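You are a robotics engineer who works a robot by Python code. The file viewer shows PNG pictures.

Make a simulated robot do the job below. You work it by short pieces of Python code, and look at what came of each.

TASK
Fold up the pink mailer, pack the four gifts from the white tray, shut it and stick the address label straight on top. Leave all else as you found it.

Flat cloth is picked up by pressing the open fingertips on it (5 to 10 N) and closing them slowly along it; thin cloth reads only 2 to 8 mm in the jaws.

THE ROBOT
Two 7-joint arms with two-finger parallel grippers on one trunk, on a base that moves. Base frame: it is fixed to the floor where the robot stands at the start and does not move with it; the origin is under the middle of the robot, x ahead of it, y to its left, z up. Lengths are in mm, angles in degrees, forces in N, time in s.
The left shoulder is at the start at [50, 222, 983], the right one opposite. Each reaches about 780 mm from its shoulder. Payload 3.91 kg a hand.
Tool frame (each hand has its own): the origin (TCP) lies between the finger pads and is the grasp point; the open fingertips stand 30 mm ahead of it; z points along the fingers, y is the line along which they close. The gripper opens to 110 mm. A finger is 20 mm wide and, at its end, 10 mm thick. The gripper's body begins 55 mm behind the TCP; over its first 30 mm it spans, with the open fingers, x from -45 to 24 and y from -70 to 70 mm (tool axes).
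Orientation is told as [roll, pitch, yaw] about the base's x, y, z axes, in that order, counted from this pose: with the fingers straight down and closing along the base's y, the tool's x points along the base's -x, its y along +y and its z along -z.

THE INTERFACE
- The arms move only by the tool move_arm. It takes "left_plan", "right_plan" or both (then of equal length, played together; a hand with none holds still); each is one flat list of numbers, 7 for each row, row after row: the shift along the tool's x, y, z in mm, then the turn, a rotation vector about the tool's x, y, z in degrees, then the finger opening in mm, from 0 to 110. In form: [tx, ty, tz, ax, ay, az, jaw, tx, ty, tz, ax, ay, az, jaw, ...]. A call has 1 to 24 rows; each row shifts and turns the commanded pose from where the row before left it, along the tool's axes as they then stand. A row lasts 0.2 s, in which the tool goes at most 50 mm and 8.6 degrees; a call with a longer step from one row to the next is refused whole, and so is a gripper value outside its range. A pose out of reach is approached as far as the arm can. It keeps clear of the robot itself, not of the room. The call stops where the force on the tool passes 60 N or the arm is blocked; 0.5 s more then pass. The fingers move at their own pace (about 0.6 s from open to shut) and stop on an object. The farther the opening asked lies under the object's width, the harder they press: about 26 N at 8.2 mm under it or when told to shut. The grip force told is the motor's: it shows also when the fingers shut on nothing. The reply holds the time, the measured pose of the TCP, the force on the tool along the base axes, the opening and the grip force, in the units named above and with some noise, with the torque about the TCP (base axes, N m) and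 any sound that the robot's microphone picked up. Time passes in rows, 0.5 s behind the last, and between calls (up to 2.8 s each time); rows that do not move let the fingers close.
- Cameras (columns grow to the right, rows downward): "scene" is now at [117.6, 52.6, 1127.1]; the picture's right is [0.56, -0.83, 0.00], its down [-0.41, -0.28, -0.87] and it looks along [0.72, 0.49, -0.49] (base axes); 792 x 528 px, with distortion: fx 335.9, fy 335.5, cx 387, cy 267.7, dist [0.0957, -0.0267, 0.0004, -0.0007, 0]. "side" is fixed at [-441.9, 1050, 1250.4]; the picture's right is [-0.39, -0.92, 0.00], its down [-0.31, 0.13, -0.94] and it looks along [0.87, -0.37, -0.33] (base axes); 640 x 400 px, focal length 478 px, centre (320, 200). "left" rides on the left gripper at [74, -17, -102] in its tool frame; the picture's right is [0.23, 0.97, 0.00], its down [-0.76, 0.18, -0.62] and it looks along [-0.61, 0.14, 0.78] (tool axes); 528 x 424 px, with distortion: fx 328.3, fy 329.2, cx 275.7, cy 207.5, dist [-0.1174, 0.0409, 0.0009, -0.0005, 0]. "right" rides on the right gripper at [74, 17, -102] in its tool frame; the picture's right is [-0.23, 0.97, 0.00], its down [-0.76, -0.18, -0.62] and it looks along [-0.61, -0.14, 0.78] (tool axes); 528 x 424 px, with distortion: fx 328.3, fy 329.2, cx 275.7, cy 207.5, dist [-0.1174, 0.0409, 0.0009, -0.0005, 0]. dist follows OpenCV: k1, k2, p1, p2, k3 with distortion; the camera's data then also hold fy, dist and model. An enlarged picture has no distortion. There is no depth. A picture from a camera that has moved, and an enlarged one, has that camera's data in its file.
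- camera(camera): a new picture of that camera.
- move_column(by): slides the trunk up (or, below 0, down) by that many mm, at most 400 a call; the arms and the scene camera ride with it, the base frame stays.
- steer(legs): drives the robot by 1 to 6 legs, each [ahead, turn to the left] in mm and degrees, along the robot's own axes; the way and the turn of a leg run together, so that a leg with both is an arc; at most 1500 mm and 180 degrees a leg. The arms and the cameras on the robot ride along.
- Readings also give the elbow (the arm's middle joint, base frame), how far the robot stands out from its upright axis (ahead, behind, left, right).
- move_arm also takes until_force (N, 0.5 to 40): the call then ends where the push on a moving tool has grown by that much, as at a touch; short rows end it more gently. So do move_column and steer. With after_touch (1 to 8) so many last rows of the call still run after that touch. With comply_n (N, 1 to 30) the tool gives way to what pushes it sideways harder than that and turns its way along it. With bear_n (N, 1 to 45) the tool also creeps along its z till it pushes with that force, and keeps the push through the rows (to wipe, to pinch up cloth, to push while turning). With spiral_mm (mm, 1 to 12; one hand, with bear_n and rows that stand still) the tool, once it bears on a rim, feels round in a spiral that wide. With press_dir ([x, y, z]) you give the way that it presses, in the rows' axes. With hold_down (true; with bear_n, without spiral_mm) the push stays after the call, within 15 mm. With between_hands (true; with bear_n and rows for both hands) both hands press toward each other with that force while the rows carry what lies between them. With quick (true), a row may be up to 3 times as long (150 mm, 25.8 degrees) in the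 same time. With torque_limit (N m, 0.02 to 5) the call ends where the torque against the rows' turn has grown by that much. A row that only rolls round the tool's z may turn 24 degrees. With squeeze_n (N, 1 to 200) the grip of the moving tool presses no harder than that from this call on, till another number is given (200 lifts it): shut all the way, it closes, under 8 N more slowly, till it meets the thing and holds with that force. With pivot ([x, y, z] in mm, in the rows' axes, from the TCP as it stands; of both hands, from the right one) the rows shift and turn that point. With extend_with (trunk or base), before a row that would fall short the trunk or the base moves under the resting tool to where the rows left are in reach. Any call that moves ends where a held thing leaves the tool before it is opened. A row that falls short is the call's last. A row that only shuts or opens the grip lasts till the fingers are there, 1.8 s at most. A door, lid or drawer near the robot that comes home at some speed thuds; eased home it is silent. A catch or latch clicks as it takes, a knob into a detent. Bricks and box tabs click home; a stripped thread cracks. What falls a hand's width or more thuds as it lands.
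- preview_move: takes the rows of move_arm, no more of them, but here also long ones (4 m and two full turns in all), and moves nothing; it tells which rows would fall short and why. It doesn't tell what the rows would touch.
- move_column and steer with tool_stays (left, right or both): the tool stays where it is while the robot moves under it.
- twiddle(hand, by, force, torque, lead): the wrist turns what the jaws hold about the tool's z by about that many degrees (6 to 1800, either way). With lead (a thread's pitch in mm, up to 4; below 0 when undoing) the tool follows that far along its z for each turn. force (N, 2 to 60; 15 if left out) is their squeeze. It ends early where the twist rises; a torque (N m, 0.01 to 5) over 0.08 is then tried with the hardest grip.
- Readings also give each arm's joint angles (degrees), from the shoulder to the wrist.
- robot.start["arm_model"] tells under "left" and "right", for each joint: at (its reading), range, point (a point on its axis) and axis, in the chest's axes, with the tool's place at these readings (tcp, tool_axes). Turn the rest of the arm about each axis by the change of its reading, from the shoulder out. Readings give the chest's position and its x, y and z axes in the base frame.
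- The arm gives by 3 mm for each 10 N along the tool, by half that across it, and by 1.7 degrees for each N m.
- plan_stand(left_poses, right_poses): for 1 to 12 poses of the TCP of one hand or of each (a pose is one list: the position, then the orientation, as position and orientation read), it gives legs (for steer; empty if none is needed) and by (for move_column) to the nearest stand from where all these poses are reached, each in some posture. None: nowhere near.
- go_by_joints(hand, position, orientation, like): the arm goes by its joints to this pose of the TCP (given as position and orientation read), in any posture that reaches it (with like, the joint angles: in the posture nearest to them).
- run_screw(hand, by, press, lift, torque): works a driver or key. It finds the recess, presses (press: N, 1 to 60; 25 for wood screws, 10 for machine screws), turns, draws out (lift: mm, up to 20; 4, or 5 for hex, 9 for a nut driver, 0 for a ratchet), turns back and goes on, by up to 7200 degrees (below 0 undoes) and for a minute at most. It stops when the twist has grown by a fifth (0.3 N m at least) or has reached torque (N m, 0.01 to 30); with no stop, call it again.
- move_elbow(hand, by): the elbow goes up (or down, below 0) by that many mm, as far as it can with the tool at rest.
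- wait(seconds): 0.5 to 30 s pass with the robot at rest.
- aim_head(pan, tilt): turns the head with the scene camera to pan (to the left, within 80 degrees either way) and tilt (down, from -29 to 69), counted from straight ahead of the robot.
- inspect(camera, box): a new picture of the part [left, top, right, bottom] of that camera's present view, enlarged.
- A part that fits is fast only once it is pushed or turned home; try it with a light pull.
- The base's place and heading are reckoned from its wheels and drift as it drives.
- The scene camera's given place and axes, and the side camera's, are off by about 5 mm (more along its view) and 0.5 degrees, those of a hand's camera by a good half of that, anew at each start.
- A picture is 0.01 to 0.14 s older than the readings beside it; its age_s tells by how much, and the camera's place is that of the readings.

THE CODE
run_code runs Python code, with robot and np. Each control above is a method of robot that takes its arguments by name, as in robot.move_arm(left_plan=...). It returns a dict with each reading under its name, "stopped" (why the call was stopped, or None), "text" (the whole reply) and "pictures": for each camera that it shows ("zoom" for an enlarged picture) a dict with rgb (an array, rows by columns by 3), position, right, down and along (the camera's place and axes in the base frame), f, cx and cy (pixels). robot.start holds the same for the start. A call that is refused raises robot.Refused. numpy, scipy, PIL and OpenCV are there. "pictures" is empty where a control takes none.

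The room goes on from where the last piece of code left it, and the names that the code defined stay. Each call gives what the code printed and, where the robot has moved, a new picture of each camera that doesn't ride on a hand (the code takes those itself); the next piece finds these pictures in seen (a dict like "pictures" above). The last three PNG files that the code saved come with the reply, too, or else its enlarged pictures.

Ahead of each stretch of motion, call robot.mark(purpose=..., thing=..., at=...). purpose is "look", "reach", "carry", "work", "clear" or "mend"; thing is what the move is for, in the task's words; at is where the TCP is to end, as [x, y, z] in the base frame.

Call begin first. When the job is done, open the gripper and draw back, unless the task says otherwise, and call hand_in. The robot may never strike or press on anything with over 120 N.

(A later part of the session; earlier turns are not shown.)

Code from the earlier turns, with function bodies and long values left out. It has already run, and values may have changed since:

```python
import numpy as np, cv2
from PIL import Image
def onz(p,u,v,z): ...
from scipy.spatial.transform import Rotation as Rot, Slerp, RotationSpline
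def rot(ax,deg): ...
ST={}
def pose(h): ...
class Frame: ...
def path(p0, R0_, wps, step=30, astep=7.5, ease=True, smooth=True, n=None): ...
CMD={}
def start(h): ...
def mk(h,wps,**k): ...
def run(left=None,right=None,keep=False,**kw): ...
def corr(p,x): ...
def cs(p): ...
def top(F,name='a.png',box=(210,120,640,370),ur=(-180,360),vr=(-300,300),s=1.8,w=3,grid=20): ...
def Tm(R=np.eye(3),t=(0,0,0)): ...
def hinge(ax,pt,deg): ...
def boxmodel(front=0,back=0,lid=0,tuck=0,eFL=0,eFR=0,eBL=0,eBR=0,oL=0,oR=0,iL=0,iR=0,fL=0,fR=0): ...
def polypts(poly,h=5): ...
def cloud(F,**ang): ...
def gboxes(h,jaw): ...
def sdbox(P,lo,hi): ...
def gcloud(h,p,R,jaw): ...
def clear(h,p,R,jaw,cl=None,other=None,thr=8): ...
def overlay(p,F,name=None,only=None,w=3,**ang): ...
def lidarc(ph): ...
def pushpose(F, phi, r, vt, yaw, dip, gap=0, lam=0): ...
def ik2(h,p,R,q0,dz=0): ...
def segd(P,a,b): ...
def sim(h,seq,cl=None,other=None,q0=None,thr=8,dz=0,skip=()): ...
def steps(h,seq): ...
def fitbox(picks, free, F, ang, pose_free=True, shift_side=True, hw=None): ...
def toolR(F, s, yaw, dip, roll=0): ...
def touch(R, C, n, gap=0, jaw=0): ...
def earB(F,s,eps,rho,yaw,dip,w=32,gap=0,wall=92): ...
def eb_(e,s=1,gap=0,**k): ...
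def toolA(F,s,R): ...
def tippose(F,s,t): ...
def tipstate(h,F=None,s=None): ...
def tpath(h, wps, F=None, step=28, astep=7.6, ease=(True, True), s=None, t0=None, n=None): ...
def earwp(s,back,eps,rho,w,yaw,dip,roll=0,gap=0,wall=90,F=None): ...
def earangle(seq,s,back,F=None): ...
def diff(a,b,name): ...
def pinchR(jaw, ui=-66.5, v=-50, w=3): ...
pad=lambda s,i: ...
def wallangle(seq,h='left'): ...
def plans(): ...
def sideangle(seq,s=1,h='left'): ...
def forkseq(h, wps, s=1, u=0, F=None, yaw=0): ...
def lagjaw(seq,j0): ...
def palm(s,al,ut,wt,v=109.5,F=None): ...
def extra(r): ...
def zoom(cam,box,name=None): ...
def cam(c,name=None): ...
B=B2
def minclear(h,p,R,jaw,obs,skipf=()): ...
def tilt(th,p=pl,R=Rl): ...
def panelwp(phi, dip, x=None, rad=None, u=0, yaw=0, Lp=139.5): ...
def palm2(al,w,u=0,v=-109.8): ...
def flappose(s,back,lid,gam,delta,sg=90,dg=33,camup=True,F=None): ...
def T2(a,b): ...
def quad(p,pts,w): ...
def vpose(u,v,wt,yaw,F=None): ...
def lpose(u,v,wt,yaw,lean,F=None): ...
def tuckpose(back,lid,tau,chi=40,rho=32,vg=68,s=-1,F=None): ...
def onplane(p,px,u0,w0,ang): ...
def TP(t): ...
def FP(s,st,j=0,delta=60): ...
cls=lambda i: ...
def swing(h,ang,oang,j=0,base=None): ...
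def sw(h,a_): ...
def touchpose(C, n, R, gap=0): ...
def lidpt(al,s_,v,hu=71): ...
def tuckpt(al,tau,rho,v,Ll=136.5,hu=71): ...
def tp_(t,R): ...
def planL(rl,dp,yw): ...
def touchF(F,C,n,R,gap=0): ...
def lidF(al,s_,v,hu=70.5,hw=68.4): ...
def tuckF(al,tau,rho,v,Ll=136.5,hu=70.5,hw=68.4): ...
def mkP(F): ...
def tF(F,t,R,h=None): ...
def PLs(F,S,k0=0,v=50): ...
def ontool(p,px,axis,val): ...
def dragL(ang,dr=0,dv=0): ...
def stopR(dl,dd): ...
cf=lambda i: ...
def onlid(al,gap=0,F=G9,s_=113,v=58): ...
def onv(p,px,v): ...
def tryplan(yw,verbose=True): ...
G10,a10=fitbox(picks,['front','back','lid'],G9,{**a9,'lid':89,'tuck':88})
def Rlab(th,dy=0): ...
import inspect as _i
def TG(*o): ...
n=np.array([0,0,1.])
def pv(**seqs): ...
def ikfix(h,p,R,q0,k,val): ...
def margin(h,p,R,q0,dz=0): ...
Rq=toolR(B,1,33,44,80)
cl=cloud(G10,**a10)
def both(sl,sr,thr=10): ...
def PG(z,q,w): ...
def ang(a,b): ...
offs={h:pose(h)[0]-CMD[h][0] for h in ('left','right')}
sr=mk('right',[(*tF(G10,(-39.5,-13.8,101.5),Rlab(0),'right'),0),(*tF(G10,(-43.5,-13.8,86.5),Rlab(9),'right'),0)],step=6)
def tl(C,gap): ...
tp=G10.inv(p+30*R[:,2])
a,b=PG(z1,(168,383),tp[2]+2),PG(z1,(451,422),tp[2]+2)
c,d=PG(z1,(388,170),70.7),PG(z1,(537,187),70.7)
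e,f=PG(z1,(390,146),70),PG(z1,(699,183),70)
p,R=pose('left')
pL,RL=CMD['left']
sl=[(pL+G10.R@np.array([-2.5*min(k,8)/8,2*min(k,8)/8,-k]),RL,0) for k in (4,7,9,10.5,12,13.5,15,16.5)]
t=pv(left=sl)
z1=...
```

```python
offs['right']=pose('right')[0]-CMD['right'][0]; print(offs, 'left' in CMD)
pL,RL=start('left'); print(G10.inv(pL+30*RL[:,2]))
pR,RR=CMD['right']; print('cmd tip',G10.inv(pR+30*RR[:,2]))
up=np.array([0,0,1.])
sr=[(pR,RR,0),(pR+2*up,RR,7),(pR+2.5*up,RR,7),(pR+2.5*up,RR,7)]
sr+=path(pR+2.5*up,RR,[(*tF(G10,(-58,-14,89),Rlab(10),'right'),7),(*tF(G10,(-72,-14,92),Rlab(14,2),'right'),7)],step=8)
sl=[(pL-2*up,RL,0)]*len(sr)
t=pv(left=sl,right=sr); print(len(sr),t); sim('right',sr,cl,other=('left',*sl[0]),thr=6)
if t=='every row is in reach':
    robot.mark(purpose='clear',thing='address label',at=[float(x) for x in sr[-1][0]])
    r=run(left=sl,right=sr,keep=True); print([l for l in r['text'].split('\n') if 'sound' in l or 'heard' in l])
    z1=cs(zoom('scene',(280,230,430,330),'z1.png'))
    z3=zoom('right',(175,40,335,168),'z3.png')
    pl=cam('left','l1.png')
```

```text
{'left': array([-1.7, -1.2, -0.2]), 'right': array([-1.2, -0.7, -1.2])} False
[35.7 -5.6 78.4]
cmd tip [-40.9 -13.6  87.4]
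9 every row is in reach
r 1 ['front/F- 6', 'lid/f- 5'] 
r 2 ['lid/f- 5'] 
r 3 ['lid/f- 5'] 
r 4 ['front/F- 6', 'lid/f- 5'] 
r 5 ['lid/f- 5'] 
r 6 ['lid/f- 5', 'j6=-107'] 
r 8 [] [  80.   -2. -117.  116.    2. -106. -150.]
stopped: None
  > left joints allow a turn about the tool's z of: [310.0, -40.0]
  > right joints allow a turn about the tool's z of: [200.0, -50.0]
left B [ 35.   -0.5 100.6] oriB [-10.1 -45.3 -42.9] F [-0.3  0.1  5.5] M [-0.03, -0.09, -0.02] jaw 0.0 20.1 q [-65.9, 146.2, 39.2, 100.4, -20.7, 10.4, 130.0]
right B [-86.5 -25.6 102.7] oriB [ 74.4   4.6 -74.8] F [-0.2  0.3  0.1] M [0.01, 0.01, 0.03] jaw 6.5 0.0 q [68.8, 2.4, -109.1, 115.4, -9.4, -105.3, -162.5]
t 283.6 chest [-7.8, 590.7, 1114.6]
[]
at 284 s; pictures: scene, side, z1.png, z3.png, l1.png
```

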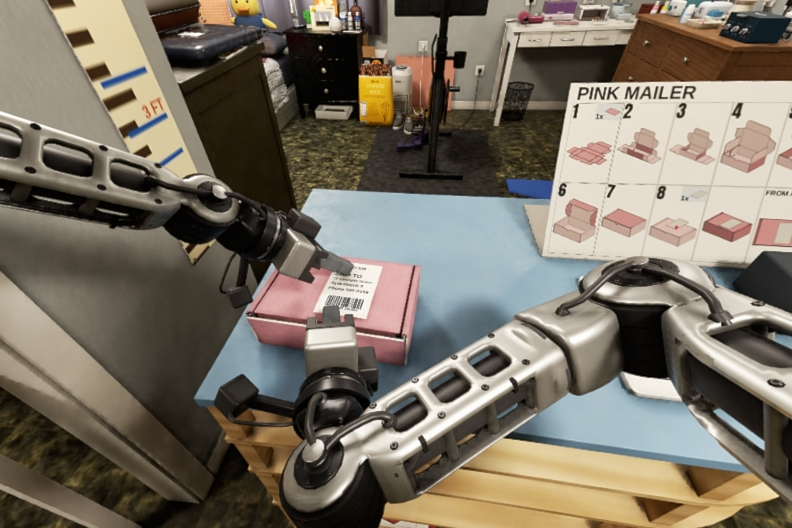

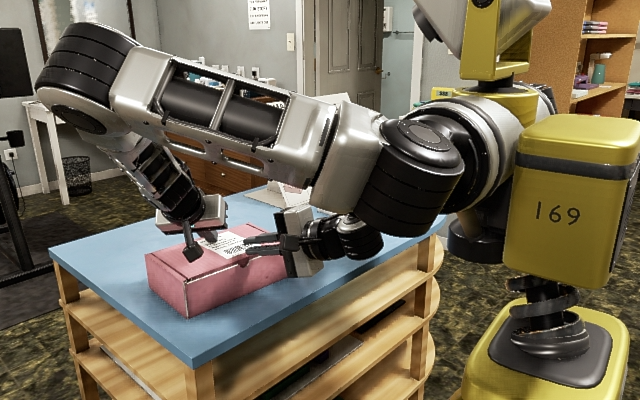

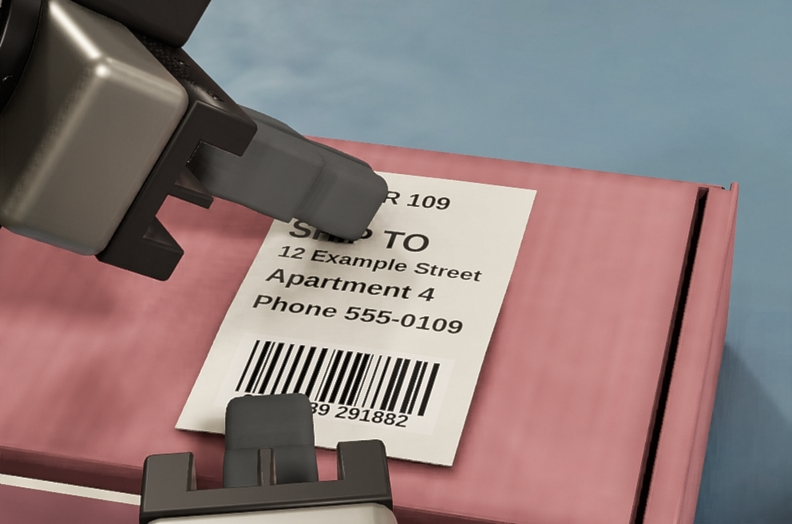

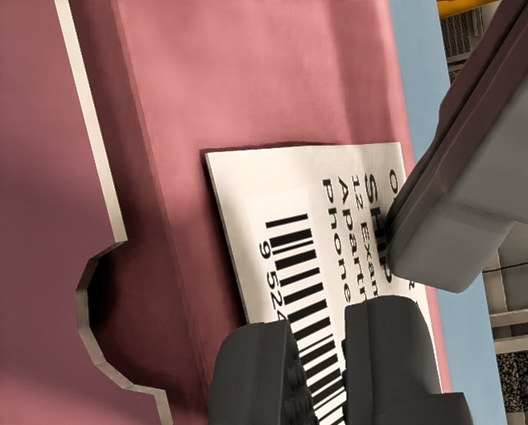

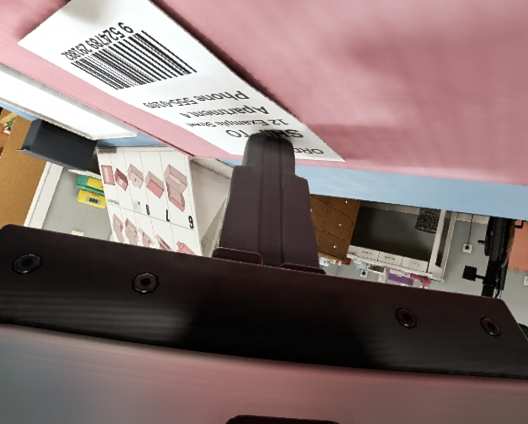

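```python
offs['right']=pose('right')[0]-CMD['right'][0]
Rw=Rlab(36,8)
def tr(C,gap,R_=None):
    p_,R_=touchF(G10,C,n,Rw if R_ is None else R_,gap); return p_-offs['right'],R_
sr=mk('right',[(*tr((-25,-32,70),20,Rlab(26,6)),0),(*tr((25,-38,70),13),0),(*tr((40,-38,70),5),0)],step=28)
t=pv(right=sr); print(len(sr),t); sim('right',sr,cl,other=('left',*CMD['left'],0),thr=16)
sw=path(*sr[-1][:2],[(*tr((40,-38,70),-2),0),(*tr((-48,-36,70),-2),0)],step=15)
print(pv(right=sr+sw)); sim('right',sw,cl,other=('left',*CMD['left'],0),thr=12,skip=('lid/f',))
sl=mk('left',[(CMD['left'][0]+G10.R@np.array([-78,2,0]),CMD['left'][1],0)],step=15)
print(pv(left=sl)); sim('left',sl,cl,other=('right',*sw[-1]),thr=14,skip=('lid/f',))
```

```text
6 every row is in reach
r 0 ['lid/f- 14', 'tuck/f- 16'] 
r 3 ['front/body 7', 'lid/body 13', 'tuck/body 15', 'eFR/body 10', 'oR/body 7', 'iR/body 12'] 
r 4 ['lid/body 9', 'tuck/body 12', 'eFR/body 10', 'oR/body 8', 'iR/body 9', 'fR/body 9', 'o_f-/f- 12', 'o_body2/cam 14'] 
r 5 ['lid/body 3', 'tuck/body 11', 'eFR/body 3', 'oR/body 1', 'iR/body 3', 'fR/body 3', 'o_f+/f+ 13', 'o_f-/f- 7', 'o_body/cam 6', 'o_body2/cam 3'] [  99.   14. -119.  107.   29.  -60. -153.]
every row is in reach
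r 0 ['front/body 11', 'lid/body -3', 'tuck/body 5', 'eFR/body -2', 'oR/body -4', 'iR/body -3', 'fR/body -3', 'o_f-/f+ 8', 'o_body/cam 4', 'o_body2/cam 4', 'j7=-165'] 
r 1 ['front/body 10', 'lid/body -3', 'tuck/body 4', 'eFR/body -2', 'oR/body -4', 'iR/body -3', 'fR/body -3', 'o_f-/f+ 7', 'o_body/cam 6', 'o_body2/cam 3'] 
r 2 ['front/body 6', 'lid/body -3', 'tuck/body 1', 'eFR/body -3', 'oR/body -4', 'iR/body -3', 'fR/body -3', 'o_f-/f+ 5', 'o_body/cam 10', 'o_body2/cam 7'] 
r 3 ['front/body 2', 'lid/body -3', 'tuck/body -2', 'eFR/body -2', 'oR/body -4', 'iR/body -3', 'fR/body 1', 'o_f-/f+ 10'] 
r 4 ['front/body -4', 'tuck/body 8', 'eFR/body -2', 'oR/body -1', 'iR/body 5', 'fR/body 11'] 
r 5 ['front/body 9', 'eFR/body 11'] 
r 6 ['tuck/F- 12'] 
r 7 ['tuck/f- 7'] [  96.    9. -117.  120.   26.  -76. -145.]
every row is in reach
l 0 ['j1=-65'] 
l 1 ['j2=145'] 
l 2 ['j2=144'] 
l 3 ['o_body/body 14', 'j2=143'] 
l 4 ['j2=142'] 
l 5 ['o_f+/f- 8', 'o_f-/f- 12', 'o_cam/body2 13', 'j2=141'] 
l 6 ['tuck/f- 10', 'o_f+/f- 6', 'o_f-/f- 9', 'o_cam/body2 8', 'j2=141'] [-57. 141.  29. 119. -23.  -0. 131.]
at 284 s; pictures: scene, side
```

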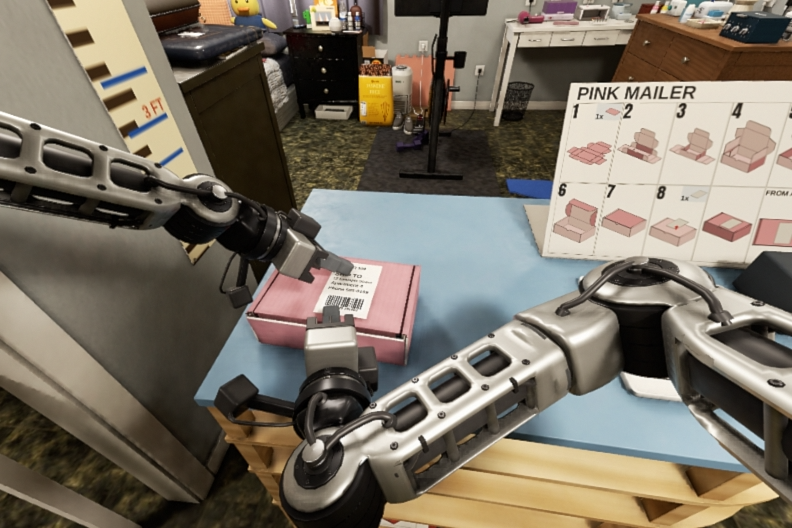

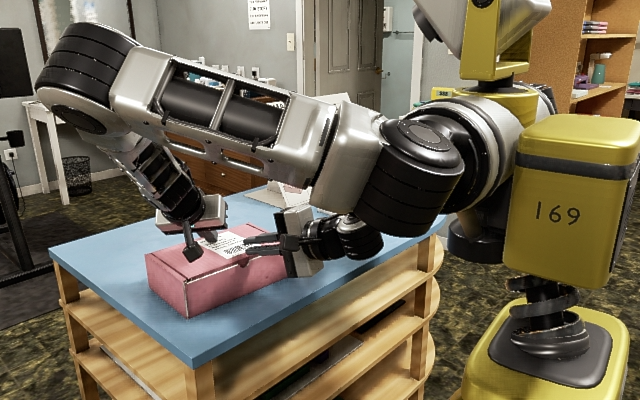

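```python
def mind(h,p,R,other):
    out=clear(h,p,R,0,cl,other,40)
    out=[x for x in out if not (x.split('/')[1][0] in 'fF' and not x.startswith('o_')) and not x.startswith('o_f')]
    out.sort(key=lambda x:float(x.split()[-1])); return out[:2]
Lend=(CMD['left'][0]+G10.R@np.array([-76,2,0]),CMD['left'][1],0)
for th,dy,ro in [(50,10,0),(52,20,0),(50,10,25),(50,20,25),(55,15,30),(48,15,50),(45,15,70),(40,10,85)]:
    Rw=Rlab(th,dy)@rot('z',ro)
    a_=np.degrees(Rot.from_matrix(Rw@CMD['right'][1].T).magnitude())
    print(th,dy,ro,round(a_),mind('right',*tr((40,-40,70),-2),('left',*CMD['left'],0)),mind('right',*tr((-46,-38,70),-2),('left',*Lend)),margin('right',*tr((40,-40,70),-2),np.array(ST['right_joint angles']))[0].round(0))
```

```text
50 10 0 37 ['o_body2/cam -6', 'o_body/cam -4'] ['o_body2/cam -3', 'o_body/cam 1'] [ 112.    9. -129.  101.   53.  -38. -157.]
52 20 0 42 ['o_body2/cam 3', 'o_body/cam 4'] ['o_body2/cam 5', 'o_body/cam 8'] [ 119.    5. -140.  100.   58.  -20. -161.]
50 10 25 48 ['fR/body 18', 'o_body/cam 18'] ['o_body2/cam 12', 'o_body/cam 13'] [  85.   21.  -98.  101.   46.  -60. -157.]
50 20 25 48 ['iR/body 17', 'oR/body 18'] ['o_body2/cam 12', 'o_body/cam 14'] [ 101.   19. -117.  100.   56.  -39. -157.]
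55 15 30 55 ['o_body/body2 25', 'fR/body 27'] ['o_body/body2 27', 'o_body2/cam 28'] [  96.   19. -109.   98.   62.  -48. -157.]
48 15 50 64 ['o_body/body 18', 'tuck/body 22'] ['o_body/body 19', 'o_F-/F- 37'] [  60.   21.  -70.  102.   36.  -71. -157.]
45 15 70 79 ['o_body/body 4', 'tuck/body 29'] ['o_body/body 3', 'o_body2/body 32'] [  54.   19.  -65.  104.   29.  -73. -140.]
40 10 85 93 ['o_body/body -6', 'oR/body 21'] ['o_body/body -3', 'o_body2/body 20'] [  48.   15.  -62.  106.   16.  -77. -123.]
at 284 s; pictures: none, as the robot has not moved
```

```python
Rw=Rlab(53,18)@rot('z',30)
Rm=Slerp([0,1],Rot.from_matrix([CMD['right'][1],Rw]))(0.55).as_matrix()
sr=mk('right',[(*tr((-35,-34,70),22,Rm),0),(*tr((22,-41,70),14),0),(*tr((40,-41,70),4),0)],step=28)
t=pv(right=sr); print(len(sr),t); sim('right',sr,cl,other=('left',*CMD['left'],0),thr=16)
sw=path(*sr[-1][:2],[(*tr((40,-41,70),-2),0),(*tr((-46,-39,70),-2),0)],step=15)
print(pv(right=sr+sw)); sim('right',sw,cl,other=('left',*CMD['left'],0),thr=14,skip=('lid/f',))
```

```text
9 every row is in reach
r 0 ['lid/f- 13', 'tuck/f- 13'] 
r 6 ['lid/f- 15'] 
r 7 ['lid/f- 11', 'o_f-/f- 13'] 
r 8 ['back/f+ 15', 'lid/f- 4', 'o_f+/f- 15', 'o_f-/f- 9'] [  96.   21. -108.   99.   61.  -47. -160.]
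every row is in reach
r 0 ['back/f+ 11', 'o_f-/f- 11', 'j7=-172'] 
r 1 ['back/f+ 13', 'o_f-/f- 11', 'j7=-167'] 
r 2 ['o_f-/f- 10'] 
r 3 ['o_f-/f+ 11'] 
r 4 ['o_body2/cam 13'] 
r 7 [] [  94.   20. -106.  115.   49.  -58. -143.]
at 284 s; pictures: scene, side
```

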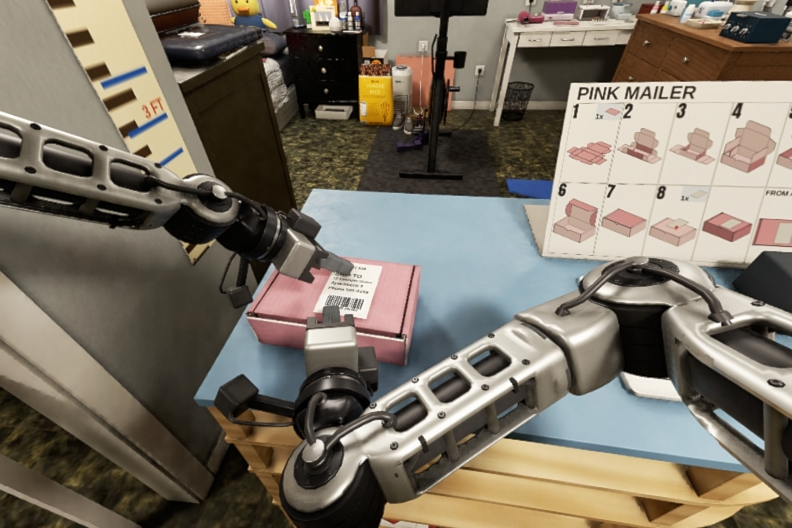

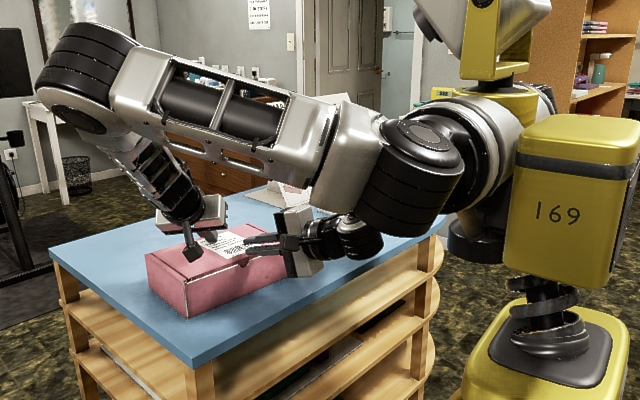

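```python
robot.mark(purpose='reach',thing='address label',at=[float(x) for x in sr[-1][0]])
r=run(right=sr,keep=True)
offs['right']=pose('right')[0]-CMD['right'][0]; print(offs['right'])
if not r.get('stopped'):
    st=[(*tr((40,-41,70),g),0) for g in (2,0,-1.5,-3,-4.5,-6,-7.5)]
    robot.mark(purpose='work',thing='address label',at=[float(x) for x in st[2][0]])
    r=run(right=st,keep=True,until_force=4)
    p,R=pose('right'); print(G10.inv(p+30*R[:,2]), G10.inv(touchF(G10,(40,-41,70),n,R,0)[0]+30*R[:,2]))
z1=cs(zoom('scene',(280,230,430,330),'z1.png')); pr=cam('right','r1.png')
```

```text
stopped: None
  > right joints allow a turn about the tool's z of: [320.0, -50.0]
left B [ 35.4  -0.7 100.6] oriB [-10.1 -45.2 -42.9] F [-0.5 -0.1  4.3] M [0.0, -0.03, 0.01] jaw 0.0 20.5 q [-66.1, 146.3, 39.2, 100.2, -20.6, 10.5, 130.0]
right B [ 43.8 -64.7 106.9] oriB [ 25.3  30.7 -93.3] F [0.2 1.  0.2] M [0.03, 0.0, 0.02] jaw 0.0 20.6 q [80.0, 23.7, -89.2, 99.2, 53.7, -58.8, -170.0]
t 285.8 chest [-6.0, 590.3, 1115.5]
[ 2.5 -1.4 -0.2]
stopped: stopped in row 5 (right hand): the force on the tool changed by as much as was asked; the commanded pose now lies on the row's line, as far along as the tool got
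  > right joints allow a turn about the tool's z of: [320.0, -50.0]
  > stopped in row 5 (right hand): the force on the tool changed by as much as was asked; the commanded pose now lies on the row's line, as far along as the tool got
left B [ 35.4  -0.9 100.7] oriB [-10.  -45.2 -42.9] F [ 0.1 -0.8  0.7] M [-0.01, -0.03, 0.0] jaw 0.0 20.3 q [-65.2, 146.3, 38.9, 100.6, -20.4, 10.6, 130.3]
right B [ 42.  -60.6 103.4] oriB [ 25.4  30.5 -93.3] F [ 1.1 -1.4  1.2] M [-0.04, -0.04, 0.01] jaw 0.0 20.7 q [83.4, 22.9, -93.4, 99.2, 54.5, -56.6, -166.9]
t 287.3 chest [-7.3, 591.0, 1111.3]
[ 46.8 -33.6  78.5] [ 47.9 -35.1  78.1]
at 287 s; pictures: scene, side, z1.png, r1.png
```

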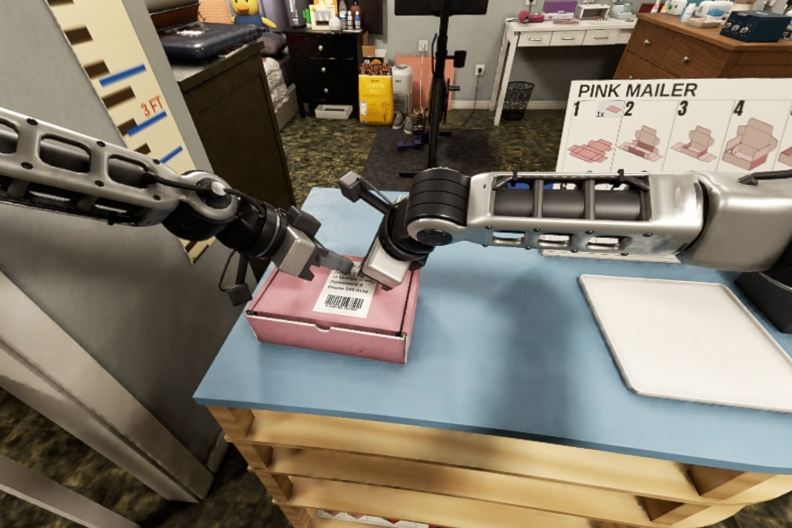

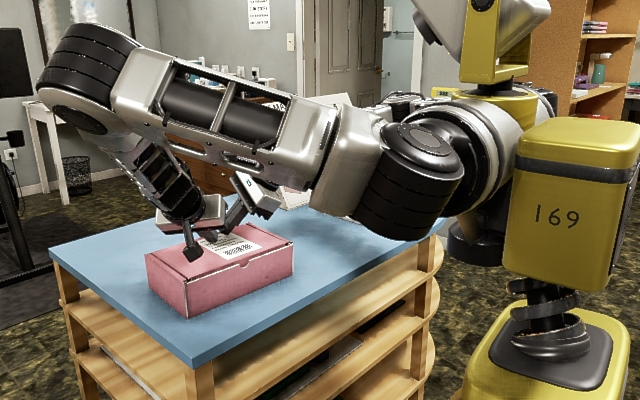

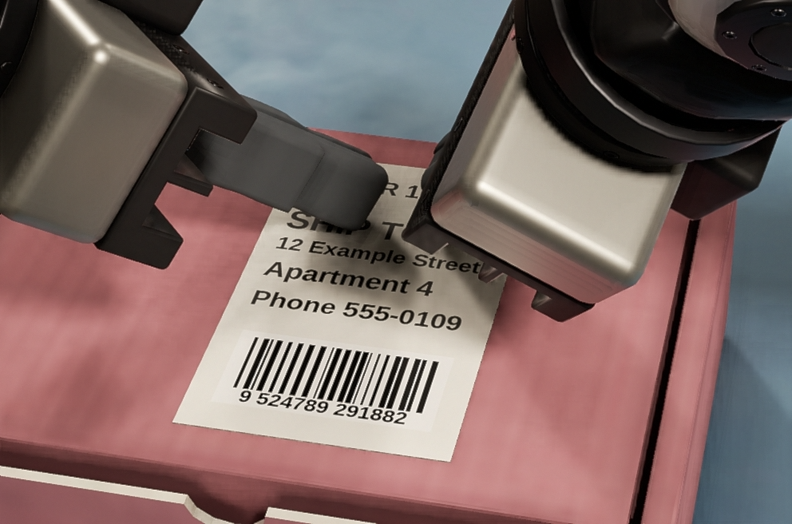

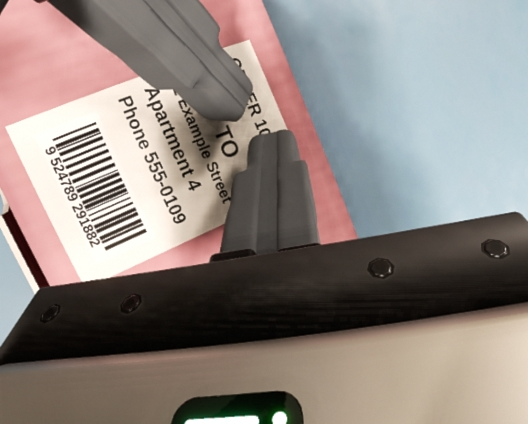

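```python
pL,RL=start('left'); pR,RR=start('right'); print('left' in CMD,'right' in CMD)
sl=[(pL-2.5*up,RL,0)]
sw=path(pR,RR,[(pR+G10.R@np.array([-86,3,0]),RR,0)],step=12)
print(pv(left=sl),pv(right=sw),len(sw))
robot.mark(purpose='work',thing='address label',at=[float(x) for x in sw[-1][0]])
r=run(left=sl,keep=True)
pd=[float(x) for x in RR.T@(-up)]
r=run(right=sw,keep=True,bear_n=5,press_dir=pd); print(r['text'][-500:])
p,R=pose('right'); print(G10.inv(p+30*R[:,2]))
z1=cs(zoom('scene',(280,230,430,330),'z1.png')); pr=cam('right','r1.png'); pl=cam('left','l1.png')
```

```text
True False
every row is in reach every row is in reach 9
stopped: None
  > left joints allow a turn about the tool's z of: [300.0, -50.0]
left B [ 36.9  -1.6 100. ] oriB [ -9.8 -45.6 -43.1] F [ 0.  -1.4  4.7] M [-0.06, -0.11, -0.03] jaw 0.0 20.8 q [-65.5, 146.2, 39.2, 100.3, -20.4, 10.6, 130.0]
right B [ 41.9 -60.6 103.2] oriB [ 25.4  30.5 -93.3] F [ 1.1 -0.   1. ] M [-0.04, -0.05, -0.02] jaw 0.0 20.6 q [83.4, 22.9, -93.5, 99.2, 54.5, -56.6, -166.9]
t 287.7 chest [-7.4, 590.8, 1111.5]
stopped: None
  > right joints allow a turn about the tool's z of: [250.0, -90.0]
left B [35.6 -0.2 97.4] oriB [ -9.9 -45.2 -42.9] F [ 0.3 -0.7  0. ] M [0.01, 0.01, 0.02] jaw 0.0 20.5 q [-65.8, 146.2, 39.1, 100.2, -20.5, 10.6, 129.9]
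right B [-43.1 -50.  102.3] oriB [ 25.9  30.7 -93.2] F [2.1 0.2 5.9] M [0.07, -0.09, -0.06] jaw 0.0 20.6 q [82.1, 21.8, -94.4, 115.3, 45.0, -66.9, -151.0]
t 290.0 chest [-7.3, 591.1, 1111.3]
ht_gripper_width: 0.0
right_gripper_force: 20.6
right_joint angles: [82.1, 21.8, -94.4, 115.3, 45.0, -66.9, -151.0]
right_elbow: [435.7, 484.7, 1071.0]
right joints allow a turn about the tool's z of: [250.0, -90.0]
trunk travel left (down, up): [-357.0, 125.0]
robot x, y, heading: [-5.5, 591.0, 30.4]
stands out: [549.0, 293.0, 451.0, 369.0]
chest position: [-7.3, 591.1, 1111.3]
chest axes: [[0.8626, 0.5058, 0.0002], [-0.5058, 0.8626, 0.0001], [-0.0001, -0.0002, 1.0]]
head pan, tilt: [0.0, 41.9]
[-38.6 -30.2  77.6]
at 290 s; pictures: scene, side, z1.png, r1.png, l1.png
```

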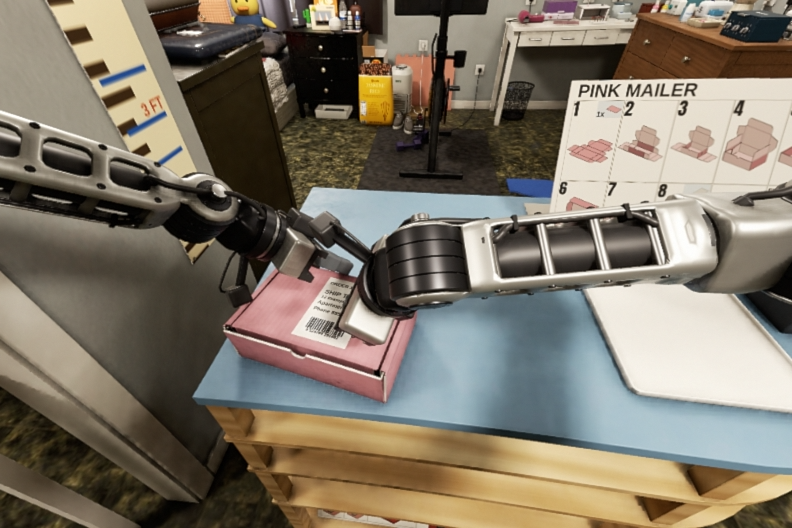

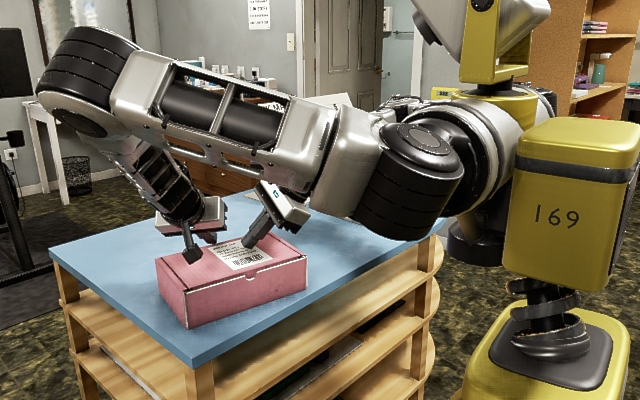

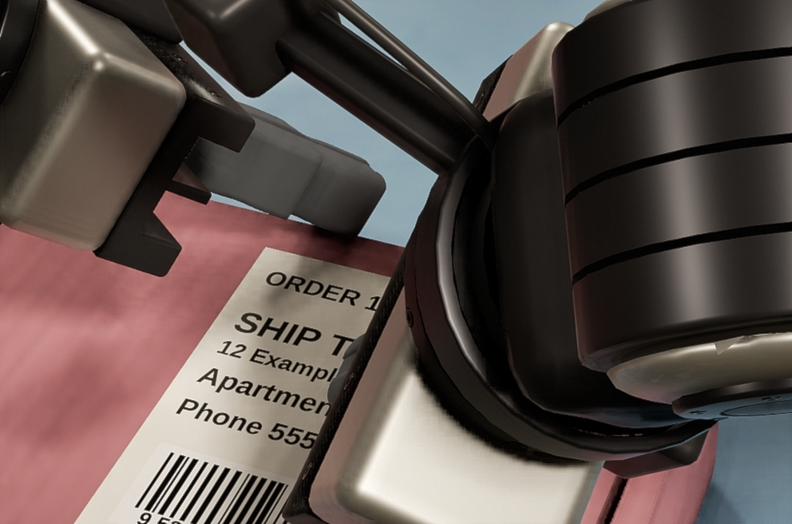

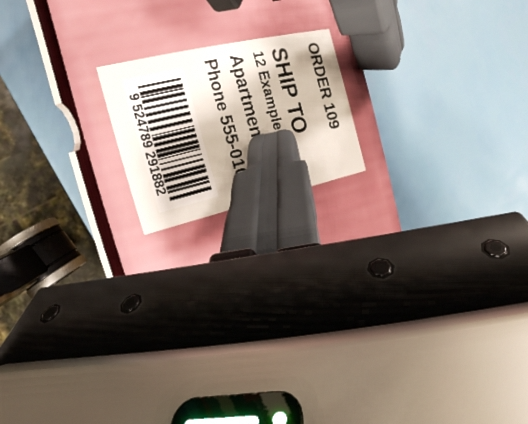

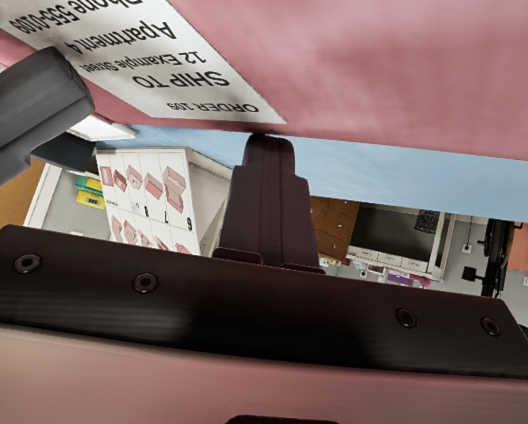

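```python
za=cs(zoom('scene',(210,280,420,420),'za.png'))
zb=zoom('side',(140,220,330,340),'zb.png')
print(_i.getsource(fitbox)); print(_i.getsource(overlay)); print(a10); print(type(G10), G10.__dict__.keys())
```

```text
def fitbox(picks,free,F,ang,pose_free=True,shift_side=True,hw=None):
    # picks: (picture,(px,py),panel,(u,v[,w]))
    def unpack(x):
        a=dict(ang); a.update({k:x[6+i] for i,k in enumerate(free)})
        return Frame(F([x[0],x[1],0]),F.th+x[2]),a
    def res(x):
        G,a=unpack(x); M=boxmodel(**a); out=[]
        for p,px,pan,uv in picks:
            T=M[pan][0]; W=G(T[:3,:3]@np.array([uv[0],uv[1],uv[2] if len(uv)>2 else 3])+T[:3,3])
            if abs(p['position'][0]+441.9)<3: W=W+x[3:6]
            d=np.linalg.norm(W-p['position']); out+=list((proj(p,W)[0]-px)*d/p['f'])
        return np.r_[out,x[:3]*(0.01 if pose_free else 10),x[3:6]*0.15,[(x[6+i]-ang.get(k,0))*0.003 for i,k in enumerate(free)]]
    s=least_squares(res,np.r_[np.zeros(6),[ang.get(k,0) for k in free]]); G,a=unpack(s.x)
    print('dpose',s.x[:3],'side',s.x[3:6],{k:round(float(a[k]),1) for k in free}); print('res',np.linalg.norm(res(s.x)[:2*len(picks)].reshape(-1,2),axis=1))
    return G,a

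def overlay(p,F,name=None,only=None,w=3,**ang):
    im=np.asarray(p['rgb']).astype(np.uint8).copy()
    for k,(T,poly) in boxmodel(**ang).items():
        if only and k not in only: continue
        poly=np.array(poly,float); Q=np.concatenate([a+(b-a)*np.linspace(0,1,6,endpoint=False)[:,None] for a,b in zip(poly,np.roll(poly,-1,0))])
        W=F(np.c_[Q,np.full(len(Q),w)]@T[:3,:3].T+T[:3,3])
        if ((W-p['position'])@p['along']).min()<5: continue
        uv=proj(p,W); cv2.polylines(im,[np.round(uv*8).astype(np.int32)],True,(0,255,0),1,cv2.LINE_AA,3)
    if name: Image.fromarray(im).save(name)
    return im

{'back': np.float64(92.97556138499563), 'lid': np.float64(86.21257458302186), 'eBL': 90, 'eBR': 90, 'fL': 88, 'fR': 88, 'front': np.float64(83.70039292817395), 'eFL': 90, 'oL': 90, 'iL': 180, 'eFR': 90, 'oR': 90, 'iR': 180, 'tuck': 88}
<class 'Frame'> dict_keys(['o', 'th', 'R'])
at 290 s; pictures: za.png, zb.png
```

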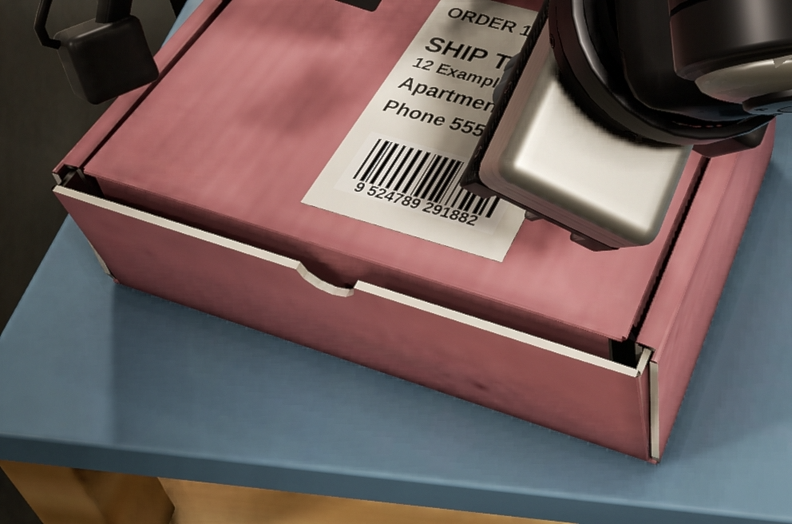

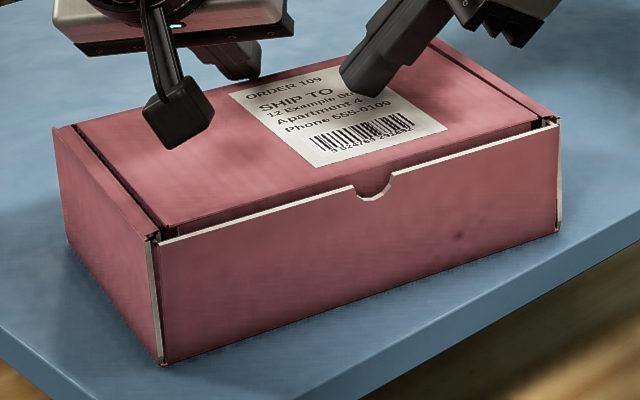

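```python
def PB(z,q,w): return B.inv(onz(z,*q,800.5+w))
a,b=PB(za,(97,174),71.5),PB(za,(628,339),71.5); print('lid front',a,b,ang(a,b),np.linalg.norm(a-b))
c,d=PB(za,(301,202),72),PB(za,(503,262),72); print('label near',c,d,ang(c,d),np.linalg.norm(c-d))
print('corners bottom',PB(za,(113,280),0),PB(za,(655,462),0),'table edge',PB(za,(0,436),0),PB(za,(792,497),0),PB(za,(0,355),0))
th=ang(a,b); mid=(a+b)/2
ctr=mid[:2]+68.5*np.array([np.cos(np.radians(th)),np.sin(np.radians(th))])
G11=Frame(B([ctr[0],ctr[1],1.5]),B.th+th); print(ctr,th,B.th,G10.th)
print([G11.inv(B(x)).round(1) for x in (c,d)])
for h in('left','right'):
    p,R=pose(h); tp=G11.inv(p+30*R[:,2]); t0=G11.inv(touchF(G11,(0,0,70),n,R,0)[0]+30*R[:,2]); print(h,tp,'contact',(tp-t0+[0,0,70]).round(1))
Image.fromarray(overlay(za,G11,**a10)).save('ov.png')
```

```text
lid front [-77.  109.5  71.5] [-122.4  -85.4   71.5] -13.12 200.07592814018466
label near [-81.8  33.5  72. ] [-98.7 -40.8  72. ] -12.81 76.15931571848618
corners bottom [-74.9 126.7   0. ] [-126.4  -93.4    0. ] table edge [-141.   139.5    0. ] [-133.9 -141.3    0. ] [-110.6  155.1    0. ]
[-33.   -3.5] -13.12 24.30267382756288 19.50229223326012
[array([-56. ,  25. ,  70.5]), array([-55.6, -51.2,  70.5])]
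left [81.7  3.9 75.1] contact [79.2 10.9 67.5]
right [ 11.2 -31.8  77.6] contact [  4.2 -38.7  69.4]
at 290 s; pictures: ov.png
```

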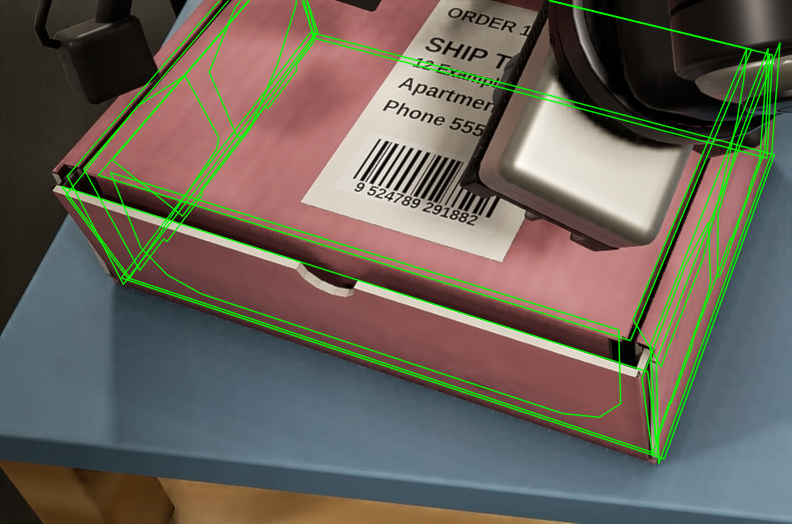

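```python
cl=cloud(G11,**a10)
pL,RL=start('left'); pR,RR=start('right'); print('left' in CMD,'right' in CMD, pose('left')[0]-pL)
def tg(C,R_,gap): return touchF(G11,C,n,R_,gap)
sl=path(pL,RL,[(pL+12*up,RL,0),(*tg((20,12,70),RL,14),0),(*tg((-38,11,70),RL,5),0)],step=26)
sr=path(pR,RR,[(pR+9*up,RR,0),(*tg((-25,-38,70),RR,10),0),(*tg((-38,-38,70),RR,5),0)],n=len(sl)-1)
t=pv(left=sl,right=sr+[sr[-1]]); print(len(sl),t); both(sl,sr,12)
for x in sl: print(G11.inv(x[0]+30*RL[:,2]).round(1))
```

```text
True False [0.4 0.7 1.1]
6 every row is in reach
l 0 ['back/f- 11', 'lid/f- 11', 'j2=146'] 
l 1 ['lid/f+ 12', 'j2=144'] 
l 2 ['j2=141'] 
l 3 ['lid/f+ 11'] 
l 4 ['lid/f+ 6'] 
l 5 ['lid/f+ 3'] [-50. 136.  23. 127. -26.  -1. 131.]
r 0 ['lid/f- 6'] 
r 1 ['lid/f- 8'] 
r 2 ['lid/f- 8'] 
r 3 ['lid/f- 6'] 
r 4 ['lid/f- 3'] 
r 5 ['lid/f- 3'] [  83.   18.  -95.  121.   43.  -73. -143.]
[81.1  3.3 86.1]
[62.3  4.  90. ]
[29.2  4.9 91.5]
[ 2.9  4.9 90.4]
[-22.7   4.4  85.8]
[-35.4   4.   82.5]
at 290 s; pictures: scene, side
```

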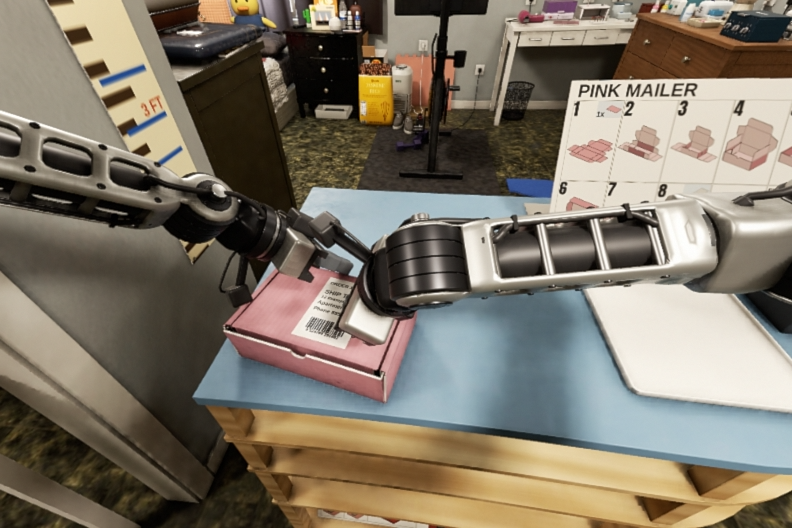

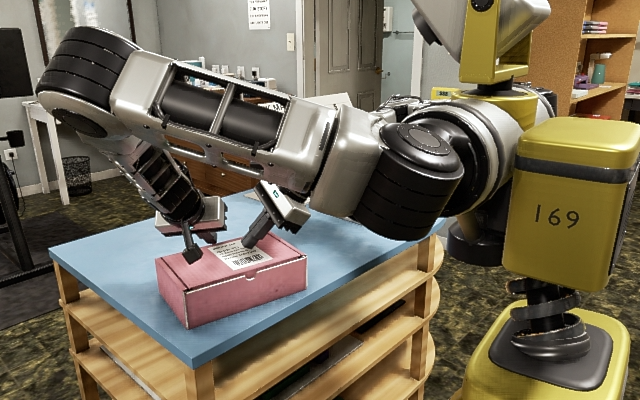

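```python
RL2=toolR(B,1,27,48,80)
sl=[(pL+9*up,RL,0)]+path(pL+9*up,RL,[(*tg((45,11,70),RL,16),0),(*tg((-20,11,70),RL2,13),0),(*tg((-38,11,70),RL2,6),0)],step=28)
sr=[(pR+8*up,RR,0)]+path(pR+8*up,RR,[(*tg((-22,-38,70),RR,11),0),(*tg((-38,-38,70),RR,6),0)],n=len(sl)-1)
t=pv(left=sl,right=sr); print(len(sl),t); both(sl,sr,12)
if t=='every row is in reach':
    robot.mark(purpose='reach',thing='address label',at=[float(x) for x in sr[-1][0]])
    r=run(left=sl,right=sr,keep=True)
    offs={h:pose(h)[0]-CMD[h][0] for h in ('left','right')}; print(offs)
    for h in('left','right'):
        p,R=pose(h); tp=G11.inv(p+30*R[:,2]); t0=G11.inv(touchF(G11,(0,0,70),n,R,0)[0]+30*R[:,2]); print(h,tp,'contact',(tp-t0+[0,0,70]).round(1))
    zb=zoom('side',(140,220,330,340),'zb.png'); pr=cam('right','r1.png')
```

```text
7 every row is in reach
l 0 ['back/f- 7', 'lid/f- 7', 'j2=146'] 
l 1 ['back/f+ 10', 'lid/f+ 10', 'j2=145'] 
l 2 ['j2=143'] 
l 3 ['j2=141'] 
l 4 ['j2=140'] 
l 5 ['lid/f+ 9'] 
l 6 ['lid/f+ 4'] [-50. 137.  25. 123. -33.   8. 136.]
r 0 ['lid/f- 6'] 
r 1 ['lid/f- 8'] 
r 2 ['lid/f- 9'] 
r 3 ['lid/f- 9'] 
r 4 ['lid/f- 9'] 
r 5 ['lid/f- 6'] 
r 6 ['lid/f- 4'] [  83.   18.  -95.  121.   43.  -73. -143.]
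stopped: None
  > left joints allow a turn about the tool's z of: [340.0, -110.0]
  > right joints allow a turn about the tool's z of: [220.0, -110.0]
left B [-76.4  23.9 107.5] oriB [ -9.1 -41.8 -49.5] F [ 0.  -0.2  0.1] M [0.0, -0.01, 0.0] jaw 0.0 20.1 q [-49.3, 137.8, 24.4, 123.3, -22.7, 7.4, 125.9]
right B [-84.8 -40.1 106.5] oriB [ 25.4  30.5 -93.3] F [ 0.1 -0.2  0. ] M [-0.01, 0.04, 0.02] jaw 0.0 20.7 q [82.1, 18.2, -94.7, 120.3, 43.2, -72.8, -144.4]
t 291.9 chest [-7.2, 591.2, 1111.4]
{'left': array([ 0.6, -1.9,  0.7]), 'right': array([-0.6, -0.6, -2.4])}
left [-35.4   1.3  83.9] contact [-37.5   8.8  76.8]
right [-31.9 -31.6  81.6] contact [-38.9 -38.6  73.6]
at 292 s; pictures: scene, side, zb.png, r1.png
```

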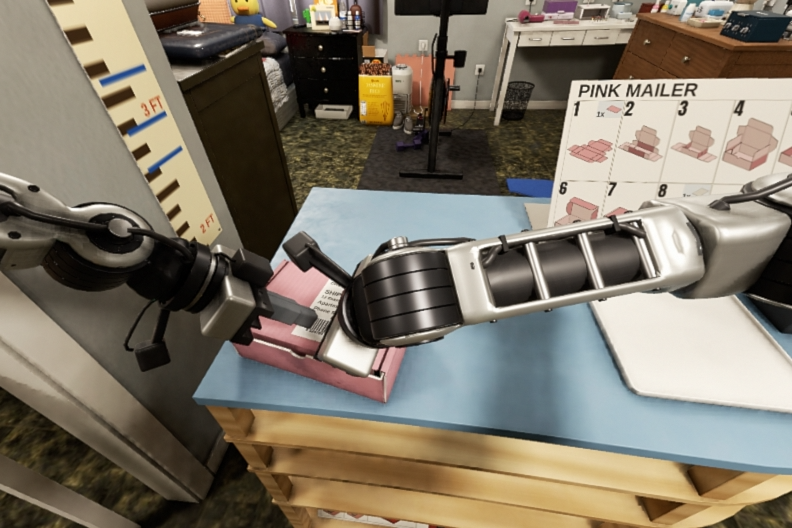

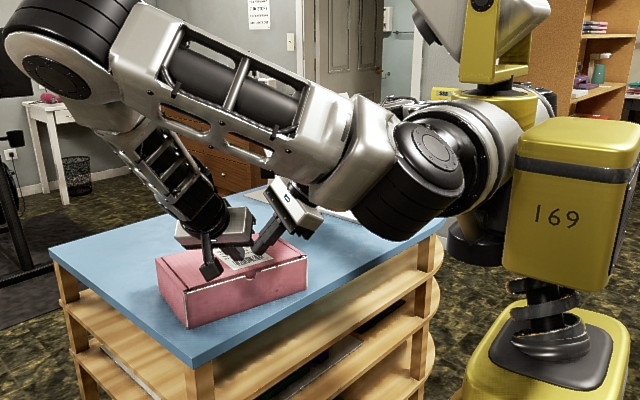

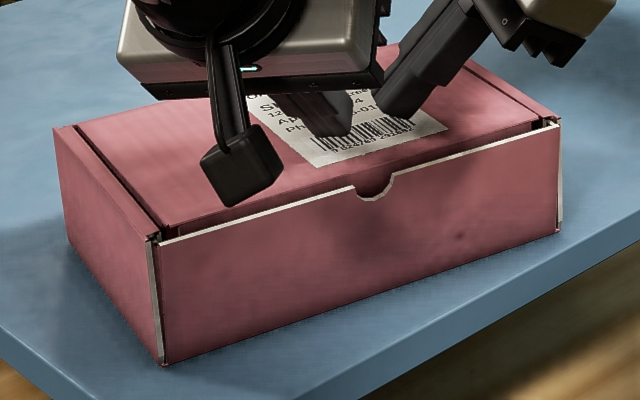

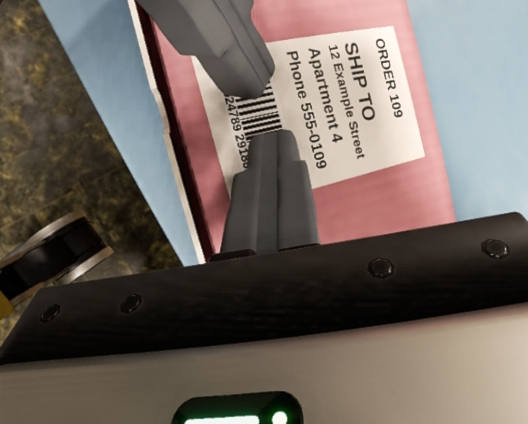

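```python
pL,RL=CMD['left']; pR,RR=CMD['right']
sl=[(pL-k*up,RL,0) for k in (5,8,9.5,9.5,9.5)]
sr=[(pR-k*up,RR,0) for k in (2.5,5.5,7,7,7)]
t=pv(left=sl,right=sr); print(t)
if t=='every row is in reach':
    robot.mark(purpose='work',thing='address label',at=[float(x) for x in sr[-1][0]])
    r=run(left=sl,right=sr,keep=True); print([l for l in r['text'].split('\n') if 'mean' in l or 'sound' in l])
    for h in('left','right'):
        p,R=pose(h); tp=G11.inv(p+30*R[:,2]); t0=G11.inv(touchF(G11,(0,0,70),n,R,0)[0]+30*R[:,2]); print(h,tp,'contact',(tp-t0+[0,0,70]).round(1))
    zb=zoom('side',(140,220,330,340),'zb.png'); pr=cam('right','r1.png')
```

```text
every row is in reach
stopped: None
  > left joints allow a turn about the tool's z of: [340.0, -120.0]
  > right joints allow a turn about the tool's z of: [220.0, -110.0]
left B [-75.4  24.8 100.9] oriB [ -8.7 -41.7 -49.9] F [-1.1 -2.   8.3] M [-0.08, -0.01, -0.03] jaw 0.0 21.0 q [-50.8, 138.0, 24.5, 122.9, -23.0, 6.6, 125.2]
right B [-85.3 -40.8 101.7] oriB [ 25.8  30.7 -93.3] F [2.3 0.  5.3] M [0.07, -0.07, -0.02] jaw 0.0 20.5 q [81.5, 18.4, -95.3, 120.4, 41.9, -72.4, -144.0]
t 293.0 chest [-7.6, 590.6, 1111.5]
['left_mean force: [-0.01, -1.66, 7.8]', 'right_mean force: [2.16, 1.1, 4.62]']
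left [-34.7   2.5  77.3] contact [-36.9   9.9  70.2]
right [-32.  -32.3  77. ] contact [-39.  -39.2  68.8]
at 293 s; pictures: scene, side, zb.png, r1.png
```

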